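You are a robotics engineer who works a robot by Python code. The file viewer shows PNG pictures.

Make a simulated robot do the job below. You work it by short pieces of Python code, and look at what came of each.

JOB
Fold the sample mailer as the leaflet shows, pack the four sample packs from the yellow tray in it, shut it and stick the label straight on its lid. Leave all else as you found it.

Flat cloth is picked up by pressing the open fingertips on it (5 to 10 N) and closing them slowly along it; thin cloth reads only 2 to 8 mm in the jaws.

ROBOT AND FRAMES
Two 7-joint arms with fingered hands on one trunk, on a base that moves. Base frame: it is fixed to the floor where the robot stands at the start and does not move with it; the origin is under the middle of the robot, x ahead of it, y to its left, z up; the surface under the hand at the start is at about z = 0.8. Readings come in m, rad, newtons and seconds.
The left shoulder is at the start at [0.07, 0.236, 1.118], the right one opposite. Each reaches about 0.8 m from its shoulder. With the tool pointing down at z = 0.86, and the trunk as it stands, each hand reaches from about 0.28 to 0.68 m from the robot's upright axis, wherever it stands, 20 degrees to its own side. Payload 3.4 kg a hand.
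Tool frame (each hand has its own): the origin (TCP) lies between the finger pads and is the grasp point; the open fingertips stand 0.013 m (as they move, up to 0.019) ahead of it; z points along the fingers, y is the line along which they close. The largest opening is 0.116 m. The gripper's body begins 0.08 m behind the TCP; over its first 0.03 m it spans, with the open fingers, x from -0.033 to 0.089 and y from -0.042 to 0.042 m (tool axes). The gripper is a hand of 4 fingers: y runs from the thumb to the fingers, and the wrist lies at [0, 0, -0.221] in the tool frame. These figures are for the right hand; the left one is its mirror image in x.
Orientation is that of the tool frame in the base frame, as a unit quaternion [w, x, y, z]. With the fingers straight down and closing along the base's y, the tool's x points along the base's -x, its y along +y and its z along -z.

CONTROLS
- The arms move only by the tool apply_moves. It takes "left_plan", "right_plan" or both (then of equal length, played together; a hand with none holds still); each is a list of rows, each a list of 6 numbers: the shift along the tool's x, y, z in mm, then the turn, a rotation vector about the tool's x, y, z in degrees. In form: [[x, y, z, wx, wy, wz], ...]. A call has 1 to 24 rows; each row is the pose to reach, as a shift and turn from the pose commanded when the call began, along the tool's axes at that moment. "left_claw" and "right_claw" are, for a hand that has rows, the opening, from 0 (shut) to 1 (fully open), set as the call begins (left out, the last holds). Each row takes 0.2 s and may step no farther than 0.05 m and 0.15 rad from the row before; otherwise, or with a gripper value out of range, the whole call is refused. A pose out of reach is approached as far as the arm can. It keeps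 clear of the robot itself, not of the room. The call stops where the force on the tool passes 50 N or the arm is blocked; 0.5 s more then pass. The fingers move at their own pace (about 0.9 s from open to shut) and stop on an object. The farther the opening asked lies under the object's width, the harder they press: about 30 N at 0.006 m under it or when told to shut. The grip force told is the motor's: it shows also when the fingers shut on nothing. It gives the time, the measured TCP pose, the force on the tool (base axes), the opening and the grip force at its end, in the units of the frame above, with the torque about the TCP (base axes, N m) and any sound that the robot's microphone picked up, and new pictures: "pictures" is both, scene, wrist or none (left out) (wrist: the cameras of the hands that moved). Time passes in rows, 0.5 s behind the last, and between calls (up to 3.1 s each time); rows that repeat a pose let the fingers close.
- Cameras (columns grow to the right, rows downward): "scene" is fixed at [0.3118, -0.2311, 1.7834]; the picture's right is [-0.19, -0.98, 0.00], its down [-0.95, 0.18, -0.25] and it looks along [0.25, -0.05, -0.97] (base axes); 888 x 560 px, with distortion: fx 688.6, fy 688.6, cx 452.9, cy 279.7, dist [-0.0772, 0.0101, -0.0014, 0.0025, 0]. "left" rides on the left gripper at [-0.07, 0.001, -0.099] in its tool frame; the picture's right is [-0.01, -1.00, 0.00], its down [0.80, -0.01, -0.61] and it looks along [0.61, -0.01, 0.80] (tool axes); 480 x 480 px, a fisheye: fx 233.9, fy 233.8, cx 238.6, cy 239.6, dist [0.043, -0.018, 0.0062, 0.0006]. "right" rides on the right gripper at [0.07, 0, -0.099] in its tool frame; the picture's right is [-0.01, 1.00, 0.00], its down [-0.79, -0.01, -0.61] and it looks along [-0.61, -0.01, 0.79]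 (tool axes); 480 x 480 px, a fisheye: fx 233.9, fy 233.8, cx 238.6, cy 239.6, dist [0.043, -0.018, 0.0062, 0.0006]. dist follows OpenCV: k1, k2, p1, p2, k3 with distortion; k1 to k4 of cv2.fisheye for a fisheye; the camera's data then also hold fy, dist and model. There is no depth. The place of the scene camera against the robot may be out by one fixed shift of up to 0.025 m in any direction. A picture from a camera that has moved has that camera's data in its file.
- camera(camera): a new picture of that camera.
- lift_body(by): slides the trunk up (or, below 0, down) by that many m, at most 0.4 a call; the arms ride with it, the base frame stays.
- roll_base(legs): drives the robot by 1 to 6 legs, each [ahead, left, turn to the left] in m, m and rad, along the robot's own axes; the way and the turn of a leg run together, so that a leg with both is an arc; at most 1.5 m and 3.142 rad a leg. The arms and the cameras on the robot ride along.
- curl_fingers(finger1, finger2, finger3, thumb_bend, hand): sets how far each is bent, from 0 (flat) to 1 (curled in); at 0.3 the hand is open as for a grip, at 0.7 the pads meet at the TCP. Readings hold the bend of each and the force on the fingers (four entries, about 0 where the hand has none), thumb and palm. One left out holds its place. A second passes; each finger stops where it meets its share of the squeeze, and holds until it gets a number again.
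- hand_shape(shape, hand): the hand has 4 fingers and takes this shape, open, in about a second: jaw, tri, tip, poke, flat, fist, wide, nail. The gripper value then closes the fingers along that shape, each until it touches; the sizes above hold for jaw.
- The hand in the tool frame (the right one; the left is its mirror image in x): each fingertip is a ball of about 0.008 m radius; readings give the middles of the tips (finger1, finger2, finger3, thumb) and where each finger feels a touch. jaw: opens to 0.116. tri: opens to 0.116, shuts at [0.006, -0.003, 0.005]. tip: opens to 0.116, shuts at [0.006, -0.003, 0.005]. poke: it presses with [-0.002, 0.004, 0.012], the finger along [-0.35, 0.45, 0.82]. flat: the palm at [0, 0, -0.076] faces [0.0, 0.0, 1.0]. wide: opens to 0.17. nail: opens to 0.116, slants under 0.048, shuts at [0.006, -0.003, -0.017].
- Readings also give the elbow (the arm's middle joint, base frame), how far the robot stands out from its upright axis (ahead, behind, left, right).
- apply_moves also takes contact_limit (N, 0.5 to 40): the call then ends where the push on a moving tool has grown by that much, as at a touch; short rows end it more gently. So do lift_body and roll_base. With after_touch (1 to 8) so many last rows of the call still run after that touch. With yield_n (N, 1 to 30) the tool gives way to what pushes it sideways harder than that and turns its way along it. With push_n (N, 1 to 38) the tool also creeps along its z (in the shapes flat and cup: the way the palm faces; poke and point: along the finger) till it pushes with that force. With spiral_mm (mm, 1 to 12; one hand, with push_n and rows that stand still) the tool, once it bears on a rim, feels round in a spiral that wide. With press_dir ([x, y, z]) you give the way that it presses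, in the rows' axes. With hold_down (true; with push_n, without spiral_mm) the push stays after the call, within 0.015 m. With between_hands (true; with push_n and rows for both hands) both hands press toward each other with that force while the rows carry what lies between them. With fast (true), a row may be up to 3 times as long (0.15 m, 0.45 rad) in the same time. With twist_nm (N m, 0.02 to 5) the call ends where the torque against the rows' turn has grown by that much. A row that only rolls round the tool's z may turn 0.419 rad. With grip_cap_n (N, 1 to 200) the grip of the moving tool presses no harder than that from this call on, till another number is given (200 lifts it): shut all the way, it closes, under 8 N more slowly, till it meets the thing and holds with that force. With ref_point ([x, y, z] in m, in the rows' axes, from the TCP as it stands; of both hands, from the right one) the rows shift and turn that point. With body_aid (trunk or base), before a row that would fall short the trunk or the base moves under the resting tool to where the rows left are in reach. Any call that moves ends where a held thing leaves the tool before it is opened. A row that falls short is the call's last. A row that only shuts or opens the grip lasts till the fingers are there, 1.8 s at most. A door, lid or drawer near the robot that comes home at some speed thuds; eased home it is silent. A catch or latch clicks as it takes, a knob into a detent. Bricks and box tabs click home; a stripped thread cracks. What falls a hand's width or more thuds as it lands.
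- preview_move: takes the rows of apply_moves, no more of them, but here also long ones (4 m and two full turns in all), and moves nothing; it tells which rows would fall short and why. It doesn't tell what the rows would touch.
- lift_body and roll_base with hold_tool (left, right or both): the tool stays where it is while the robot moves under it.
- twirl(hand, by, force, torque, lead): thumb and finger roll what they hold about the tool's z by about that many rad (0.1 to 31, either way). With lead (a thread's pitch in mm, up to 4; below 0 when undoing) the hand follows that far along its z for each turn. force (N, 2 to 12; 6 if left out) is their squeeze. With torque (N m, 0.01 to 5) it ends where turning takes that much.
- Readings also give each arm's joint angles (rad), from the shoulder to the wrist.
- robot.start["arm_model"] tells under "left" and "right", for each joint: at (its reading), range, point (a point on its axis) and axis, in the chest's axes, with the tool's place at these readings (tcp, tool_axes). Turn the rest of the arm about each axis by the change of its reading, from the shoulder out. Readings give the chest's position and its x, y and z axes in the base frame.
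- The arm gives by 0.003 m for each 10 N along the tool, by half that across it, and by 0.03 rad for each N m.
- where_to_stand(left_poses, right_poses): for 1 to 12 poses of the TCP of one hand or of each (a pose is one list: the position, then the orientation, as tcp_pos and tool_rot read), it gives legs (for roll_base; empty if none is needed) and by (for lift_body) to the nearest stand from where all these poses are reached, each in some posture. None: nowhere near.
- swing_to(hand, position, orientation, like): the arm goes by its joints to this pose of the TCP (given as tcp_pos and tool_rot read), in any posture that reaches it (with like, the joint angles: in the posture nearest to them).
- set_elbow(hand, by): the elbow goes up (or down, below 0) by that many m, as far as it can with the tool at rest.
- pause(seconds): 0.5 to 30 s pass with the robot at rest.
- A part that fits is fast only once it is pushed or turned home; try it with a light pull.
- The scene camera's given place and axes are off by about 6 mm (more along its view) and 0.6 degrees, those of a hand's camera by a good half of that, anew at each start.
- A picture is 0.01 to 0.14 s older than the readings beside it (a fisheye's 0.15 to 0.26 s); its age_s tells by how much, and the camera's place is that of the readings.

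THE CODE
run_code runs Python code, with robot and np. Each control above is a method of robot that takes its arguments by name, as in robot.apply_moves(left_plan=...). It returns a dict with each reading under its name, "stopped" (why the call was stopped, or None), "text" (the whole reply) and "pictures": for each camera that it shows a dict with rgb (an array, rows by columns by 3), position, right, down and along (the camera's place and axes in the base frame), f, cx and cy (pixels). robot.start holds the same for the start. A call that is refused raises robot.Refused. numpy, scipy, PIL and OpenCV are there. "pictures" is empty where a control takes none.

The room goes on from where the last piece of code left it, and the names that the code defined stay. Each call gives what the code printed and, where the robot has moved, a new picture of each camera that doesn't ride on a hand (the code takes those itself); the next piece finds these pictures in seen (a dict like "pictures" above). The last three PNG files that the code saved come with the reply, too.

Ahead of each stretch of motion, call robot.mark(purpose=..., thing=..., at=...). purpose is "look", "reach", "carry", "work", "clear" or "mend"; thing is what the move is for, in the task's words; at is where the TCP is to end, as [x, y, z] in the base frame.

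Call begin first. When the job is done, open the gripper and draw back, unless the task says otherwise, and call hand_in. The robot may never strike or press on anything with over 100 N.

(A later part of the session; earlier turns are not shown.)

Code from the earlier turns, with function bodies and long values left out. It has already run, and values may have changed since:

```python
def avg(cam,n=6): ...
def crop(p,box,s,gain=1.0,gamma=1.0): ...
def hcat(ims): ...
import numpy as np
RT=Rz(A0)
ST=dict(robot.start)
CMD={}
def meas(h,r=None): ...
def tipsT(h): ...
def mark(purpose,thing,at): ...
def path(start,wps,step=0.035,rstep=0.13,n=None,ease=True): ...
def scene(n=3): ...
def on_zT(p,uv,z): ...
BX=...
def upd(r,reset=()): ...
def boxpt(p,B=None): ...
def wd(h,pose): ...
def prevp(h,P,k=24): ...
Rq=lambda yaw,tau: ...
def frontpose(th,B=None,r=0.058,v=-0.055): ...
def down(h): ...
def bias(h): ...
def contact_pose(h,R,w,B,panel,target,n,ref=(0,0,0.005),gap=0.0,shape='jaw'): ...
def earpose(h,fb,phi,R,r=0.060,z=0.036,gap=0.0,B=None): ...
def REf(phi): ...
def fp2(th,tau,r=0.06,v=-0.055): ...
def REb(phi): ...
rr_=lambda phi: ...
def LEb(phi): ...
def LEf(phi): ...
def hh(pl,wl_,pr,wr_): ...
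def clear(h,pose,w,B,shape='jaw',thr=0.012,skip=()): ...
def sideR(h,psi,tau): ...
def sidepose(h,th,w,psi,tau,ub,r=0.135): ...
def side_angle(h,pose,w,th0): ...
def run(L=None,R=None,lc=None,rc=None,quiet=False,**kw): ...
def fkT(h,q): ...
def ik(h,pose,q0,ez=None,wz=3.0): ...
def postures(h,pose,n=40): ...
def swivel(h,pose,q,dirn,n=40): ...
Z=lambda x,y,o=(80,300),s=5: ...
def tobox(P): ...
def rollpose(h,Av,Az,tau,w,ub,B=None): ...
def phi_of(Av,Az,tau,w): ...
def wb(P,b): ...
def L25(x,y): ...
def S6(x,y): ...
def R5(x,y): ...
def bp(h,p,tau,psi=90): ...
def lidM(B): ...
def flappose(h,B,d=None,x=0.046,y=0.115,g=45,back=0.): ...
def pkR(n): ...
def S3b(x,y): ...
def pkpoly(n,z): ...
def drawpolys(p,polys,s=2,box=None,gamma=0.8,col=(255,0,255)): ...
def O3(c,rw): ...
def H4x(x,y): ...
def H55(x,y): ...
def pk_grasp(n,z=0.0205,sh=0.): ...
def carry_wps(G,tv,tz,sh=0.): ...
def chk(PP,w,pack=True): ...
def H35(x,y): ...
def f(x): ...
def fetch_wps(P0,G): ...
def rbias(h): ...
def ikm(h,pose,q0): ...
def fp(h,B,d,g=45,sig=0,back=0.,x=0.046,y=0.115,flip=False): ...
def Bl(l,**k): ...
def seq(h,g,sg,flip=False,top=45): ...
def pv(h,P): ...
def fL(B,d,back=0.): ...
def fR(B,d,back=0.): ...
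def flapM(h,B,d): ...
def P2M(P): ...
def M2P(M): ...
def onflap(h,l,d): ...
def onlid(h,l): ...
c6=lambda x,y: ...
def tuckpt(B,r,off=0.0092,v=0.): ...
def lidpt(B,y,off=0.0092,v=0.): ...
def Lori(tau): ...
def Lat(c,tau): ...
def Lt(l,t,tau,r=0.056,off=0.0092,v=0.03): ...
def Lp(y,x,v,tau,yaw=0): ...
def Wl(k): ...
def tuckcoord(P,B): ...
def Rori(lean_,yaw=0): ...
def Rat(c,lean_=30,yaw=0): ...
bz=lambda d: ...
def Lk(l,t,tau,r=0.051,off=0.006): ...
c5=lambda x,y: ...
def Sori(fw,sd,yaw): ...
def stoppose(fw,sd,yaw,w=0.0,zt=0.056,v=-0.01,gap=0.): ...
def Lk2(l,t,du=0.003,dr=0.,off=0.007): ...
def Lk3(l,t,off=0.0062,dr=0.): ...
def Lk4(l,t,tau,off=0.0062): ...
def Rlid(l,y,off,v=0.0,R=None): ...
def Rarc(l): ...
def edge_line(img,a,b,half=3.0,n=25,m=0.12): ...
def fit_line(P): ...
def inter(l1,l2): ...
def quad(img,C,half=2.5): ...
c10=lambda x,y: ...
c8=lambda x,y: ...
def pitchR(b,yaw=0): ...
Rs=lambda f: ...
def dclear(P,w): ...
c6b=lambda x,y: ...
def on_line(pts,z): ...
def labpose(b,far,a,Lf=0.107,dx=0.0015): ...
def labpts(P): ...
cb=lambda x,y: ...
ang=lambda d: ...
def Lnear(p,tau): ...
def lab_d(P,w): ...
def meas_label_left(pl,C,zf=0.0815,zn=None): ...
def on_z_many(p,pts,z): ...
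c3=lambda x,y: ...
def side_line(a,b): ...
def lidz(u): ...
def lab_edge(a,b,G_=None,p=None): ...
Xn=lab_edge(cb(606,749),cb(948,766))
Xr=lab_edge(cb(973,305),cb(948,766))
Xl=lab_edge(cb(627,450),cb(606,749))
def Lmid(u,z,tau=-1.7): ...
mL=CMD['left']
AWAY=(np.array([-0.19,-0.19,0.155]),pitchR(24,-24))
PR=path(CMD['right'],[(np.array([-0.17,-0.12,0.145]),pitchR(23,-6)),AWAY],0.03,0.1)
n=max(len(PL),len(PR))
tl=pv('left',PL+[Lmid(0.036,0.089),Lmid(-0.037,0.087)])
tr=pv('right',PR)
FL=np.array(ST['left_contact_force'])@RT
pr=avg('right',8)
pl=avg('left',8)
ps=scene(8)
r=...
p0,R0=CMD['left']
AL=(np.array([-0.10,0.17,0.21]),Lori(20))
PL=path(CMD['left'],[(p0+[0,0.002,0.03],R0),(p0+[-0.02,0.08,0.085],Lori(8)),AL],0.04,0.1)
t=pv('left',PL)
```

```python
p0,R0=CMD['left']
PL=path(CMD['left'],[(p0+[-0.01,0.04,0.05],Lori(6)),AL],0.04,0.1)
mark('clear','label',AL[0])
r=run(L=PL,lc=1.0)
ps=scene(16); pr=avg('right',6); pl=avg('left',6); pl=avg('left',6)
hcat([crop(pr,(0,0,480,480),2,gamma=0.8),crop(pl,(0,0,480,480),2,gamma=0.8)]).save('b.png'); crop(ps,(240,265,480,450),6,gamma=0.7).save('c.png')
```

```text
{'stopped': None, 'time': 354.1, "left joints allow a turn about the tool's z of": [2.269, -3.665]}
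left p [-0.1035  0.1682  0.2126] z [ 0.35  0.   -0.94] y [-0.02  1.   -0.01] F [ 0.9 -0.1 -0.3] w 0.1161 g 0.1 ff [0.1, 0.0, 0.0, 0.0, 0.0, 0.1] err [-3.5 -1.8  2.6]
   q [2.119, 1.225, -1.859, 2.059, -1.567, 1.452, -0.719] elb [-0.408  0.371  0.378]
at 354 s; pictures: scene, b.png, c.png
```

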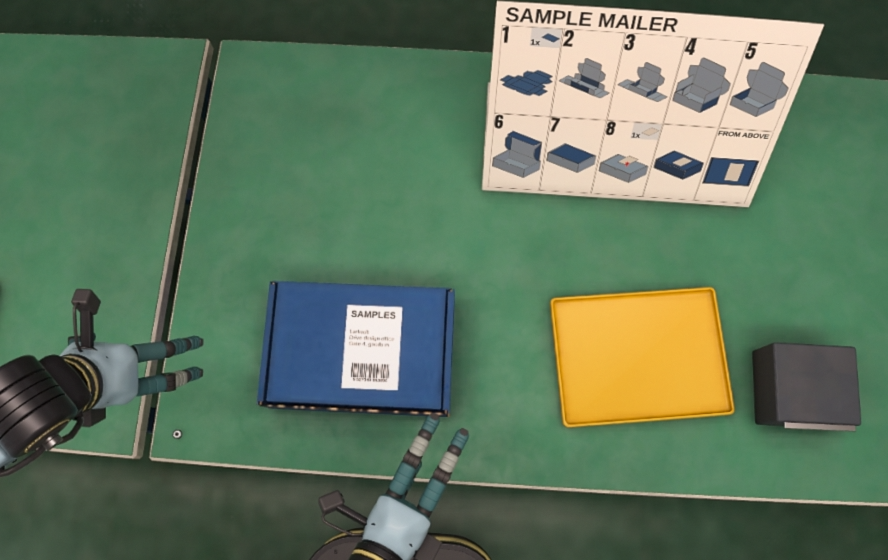

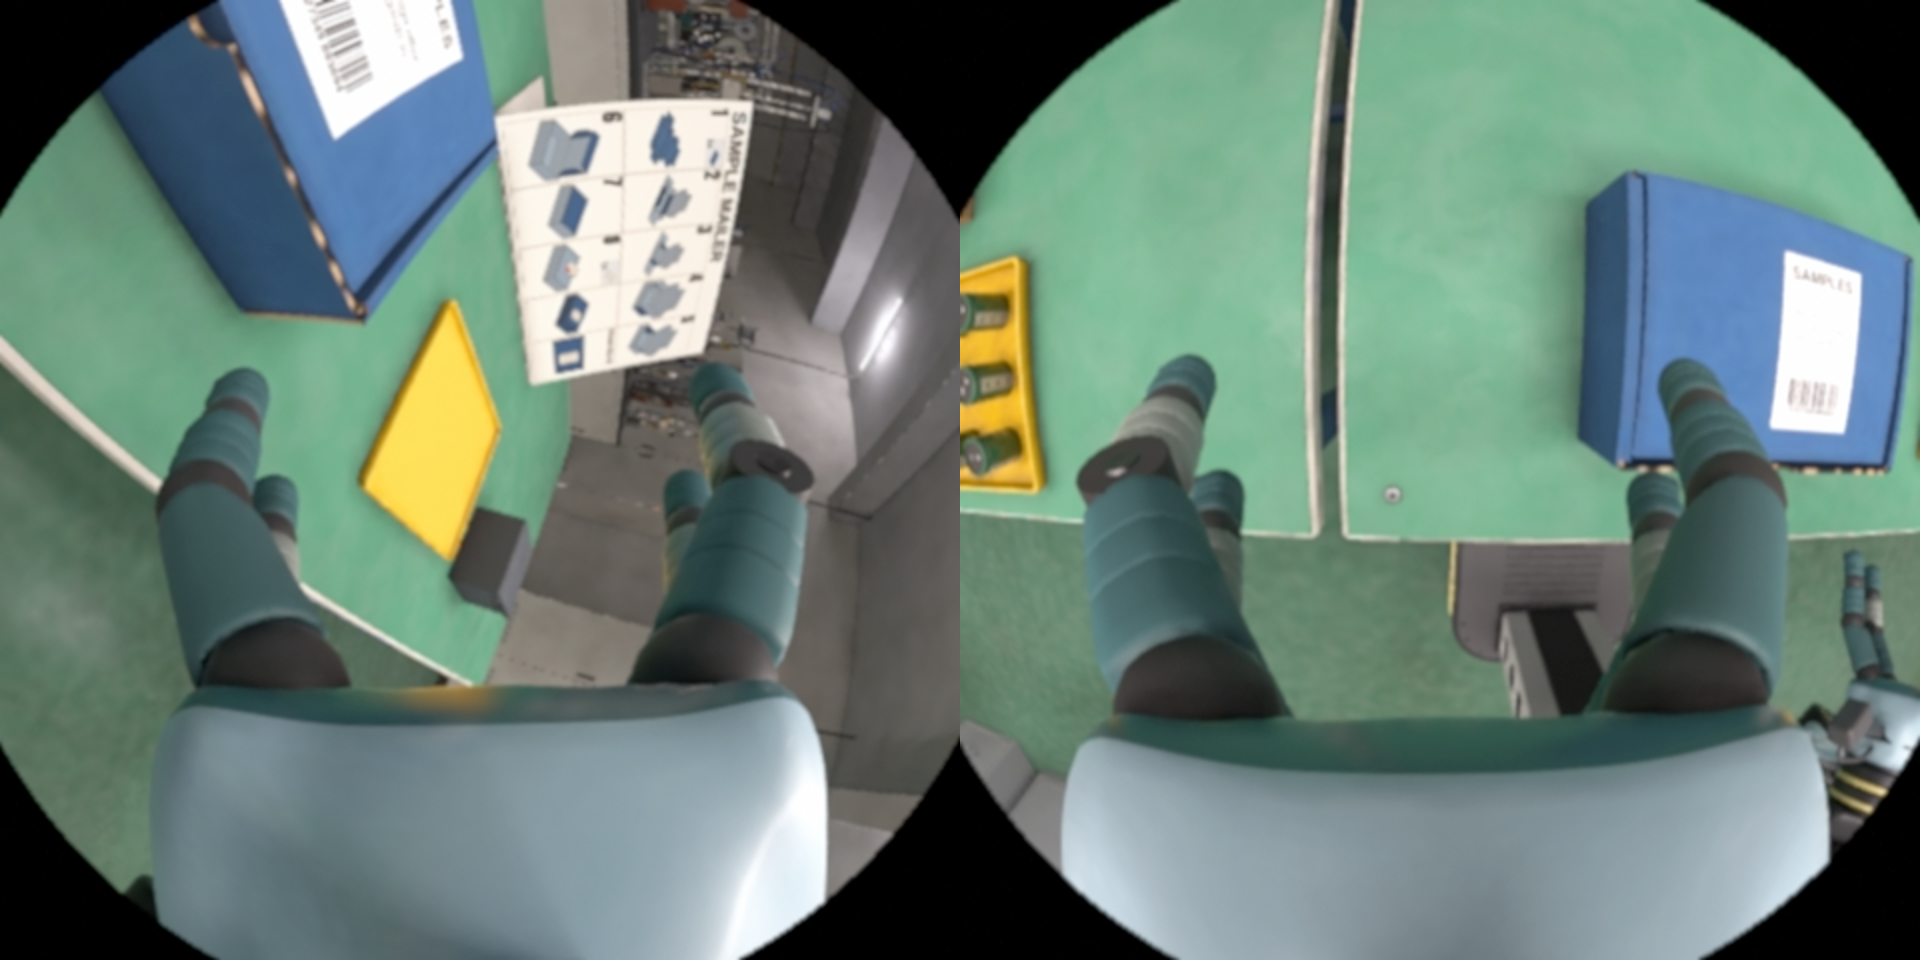

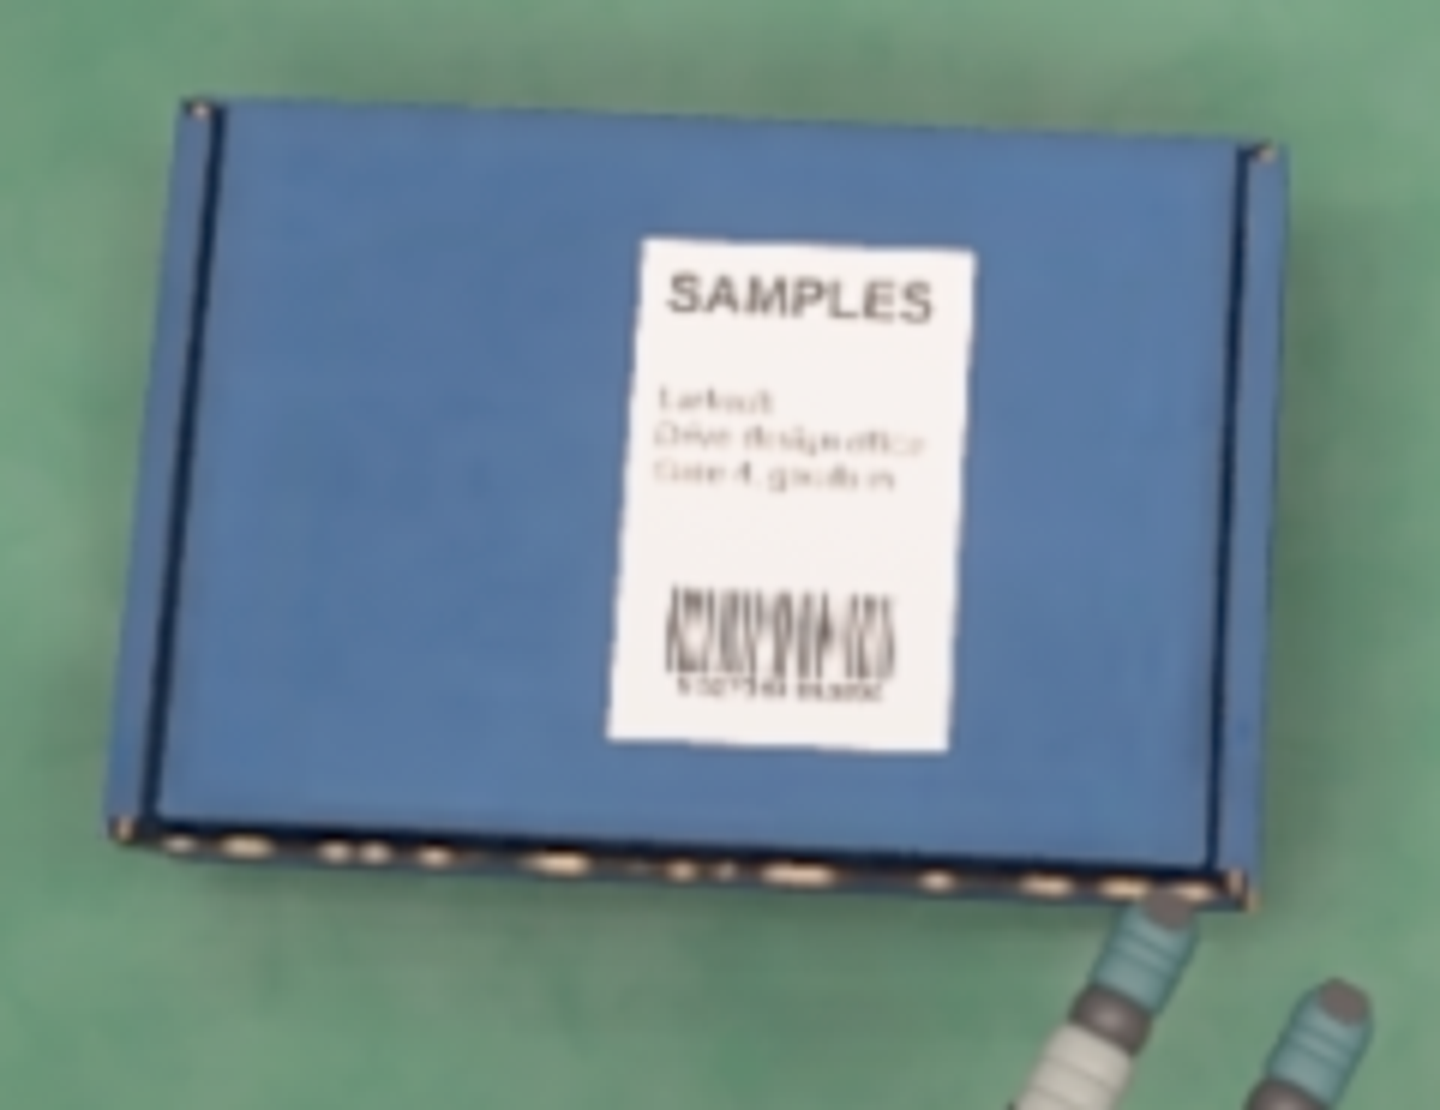

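```python
def survey(p):
    Gg=p['rgb'][...,1].astype(float); Gr=p['rgb'][...,0].astype(float)
    eb=tobox(on_line(edge_line(Gg,(285,282),(445,288.5),2.5,60,0.03),0.081))
    er=tobox(on_line(edge_line(Gg,(454,295),(449.5,405),2.5,40,0.05),0.081)); el=tobox(on_line(edge_line(Gg,(269.5,288),(257.8,400),2.5,40,0.05),0.081))
    Q=quad(Gr,[cb(643,238),cb(975,252),cb(948,751),cb(607,737)],2.5); X=np.vstack([tobox(on_zT(p,q,z)) for q,z in zip(Q,(0.0802,0.0802,0.0767,0.0767))])
    a=[ang(X[0]-X[1])-90,ang(X[3]-X[2])-90,ang(X[0]-X[3]),ang(X[1]-X[2])]
    print('back edge u %.4f ang %.2f | sides %.2f %.2f v %.4f %.4f | label mid %s ang %s'%(eb[:,0].mean(),np.degrees(-np.arctan(np.polyfit(eb[:,1],eb[:,0],1)[0])),np.degrees(np.arctan(np.polyfit(el[:,0],el[:,1],1)[0])),np.degrees(np.arctan(np.polyfit(er[:,0],er[:,1],1)[0])),el[:,1].mean(),er[:,1].mean(),X.mean(0).round(4),np.round(a,2)))
survey(ps); pr0=avg('right',12)
r=robot.pause(seconds=8); upd(r); print(r.get('heard'))
ps1=scene(16); pr1=avg('right',12); survey(ps1)
hcat([crop(x,(70,0,260,180),5,gamma=0.6) for x in (pr0,pr1)]).save('a.png')
s0=robot.start['pictures']['scene']; hcat([crop(s0,(0,0,888,560),1.1),crop(ps1,(0,0,888,560),1.1)]).save('b.png')
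print(clear('right',meas('right'),0.116,BX,thr=0.12),clear('left',meas('left'),0.116,BX,thr=0.15))
```

```text
back edge u 0.0876 ang -0.08 | sides 0.15 -0.34 v 0.1297 -0.1301 | label mid [ 0.0005 -0.0207  0.0784] ang [ 0.23 -0.05  0.13  0.16]
None
back edge u 0.0876 ang -0.07 | sides 0.16 -0.36 v 0.1297 -0.1301 | label mid [ 0.0005 -0.0207  0.0784] ang [ 0.23 -0.06  0.12  0.16]
{'base': (104, 10), 'front': (59, 10), 'lid': (65, 10), 'tuck': (65, 10), 'dR': (77, 10), 'efR': (68, 10), 'sR': (69, 10), 's1R': (70, 10), 's2R': (71, 10), 'table': (84, 10)} {'front': (125, 10), 'lid': (128, 10), 'tuck': (132, 10), 'dL': (128, 10), 'ebL': (148, 30), 'efL': (125, 10), 'sL': (120, 10), 's1L': (120, 10), 's2L': (123, 10)}
at 362 s; pictures: scene, a.png, b.png
```

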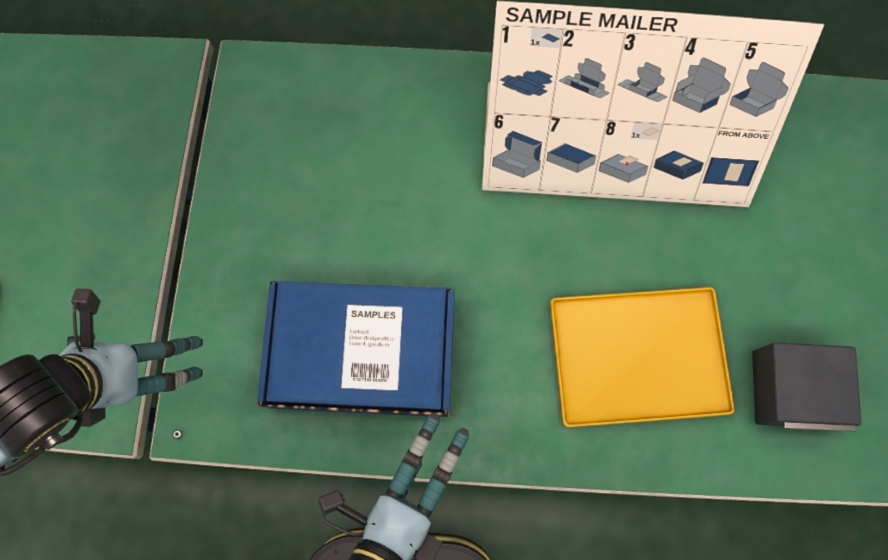

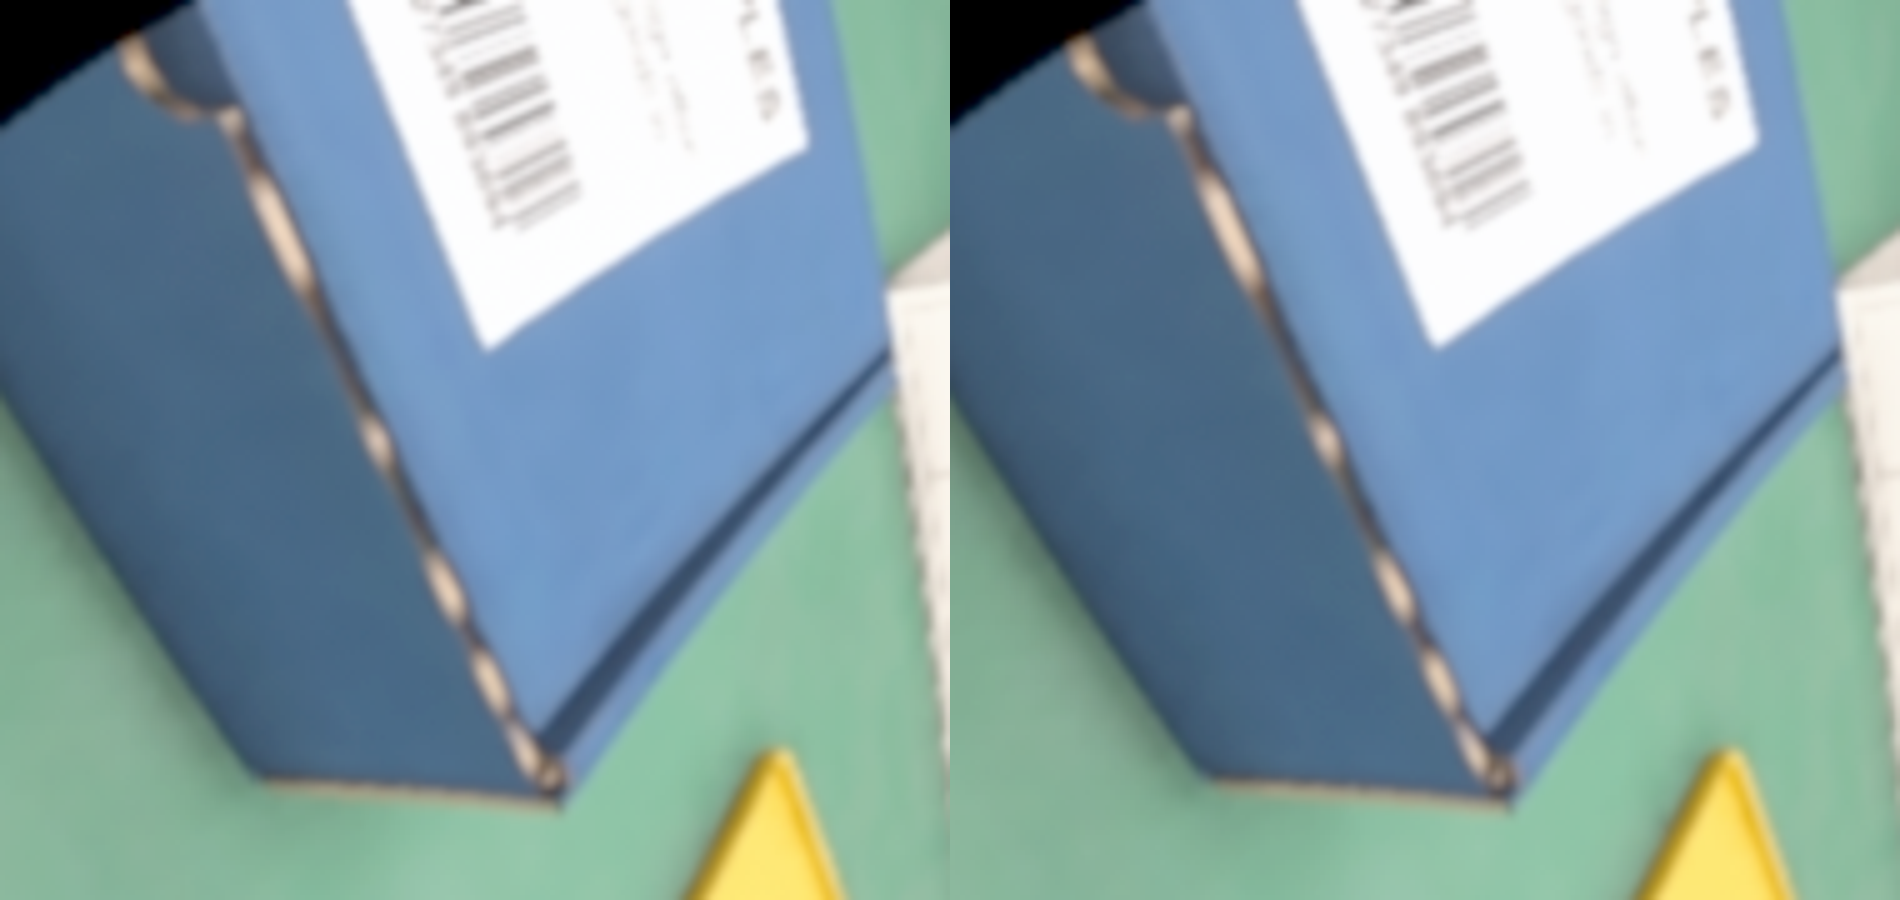

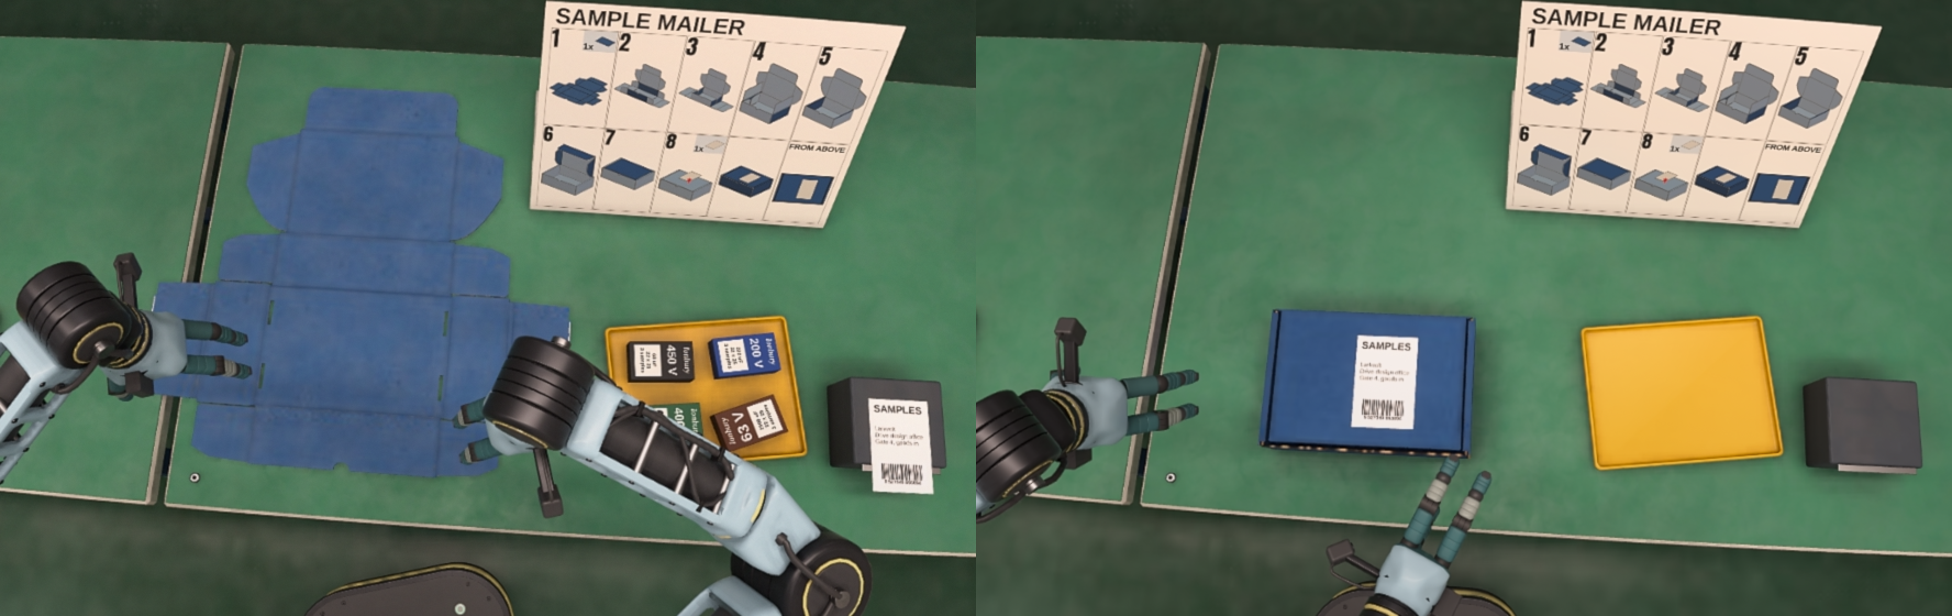

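Request:
hand_in()

```text
Handed in.
```

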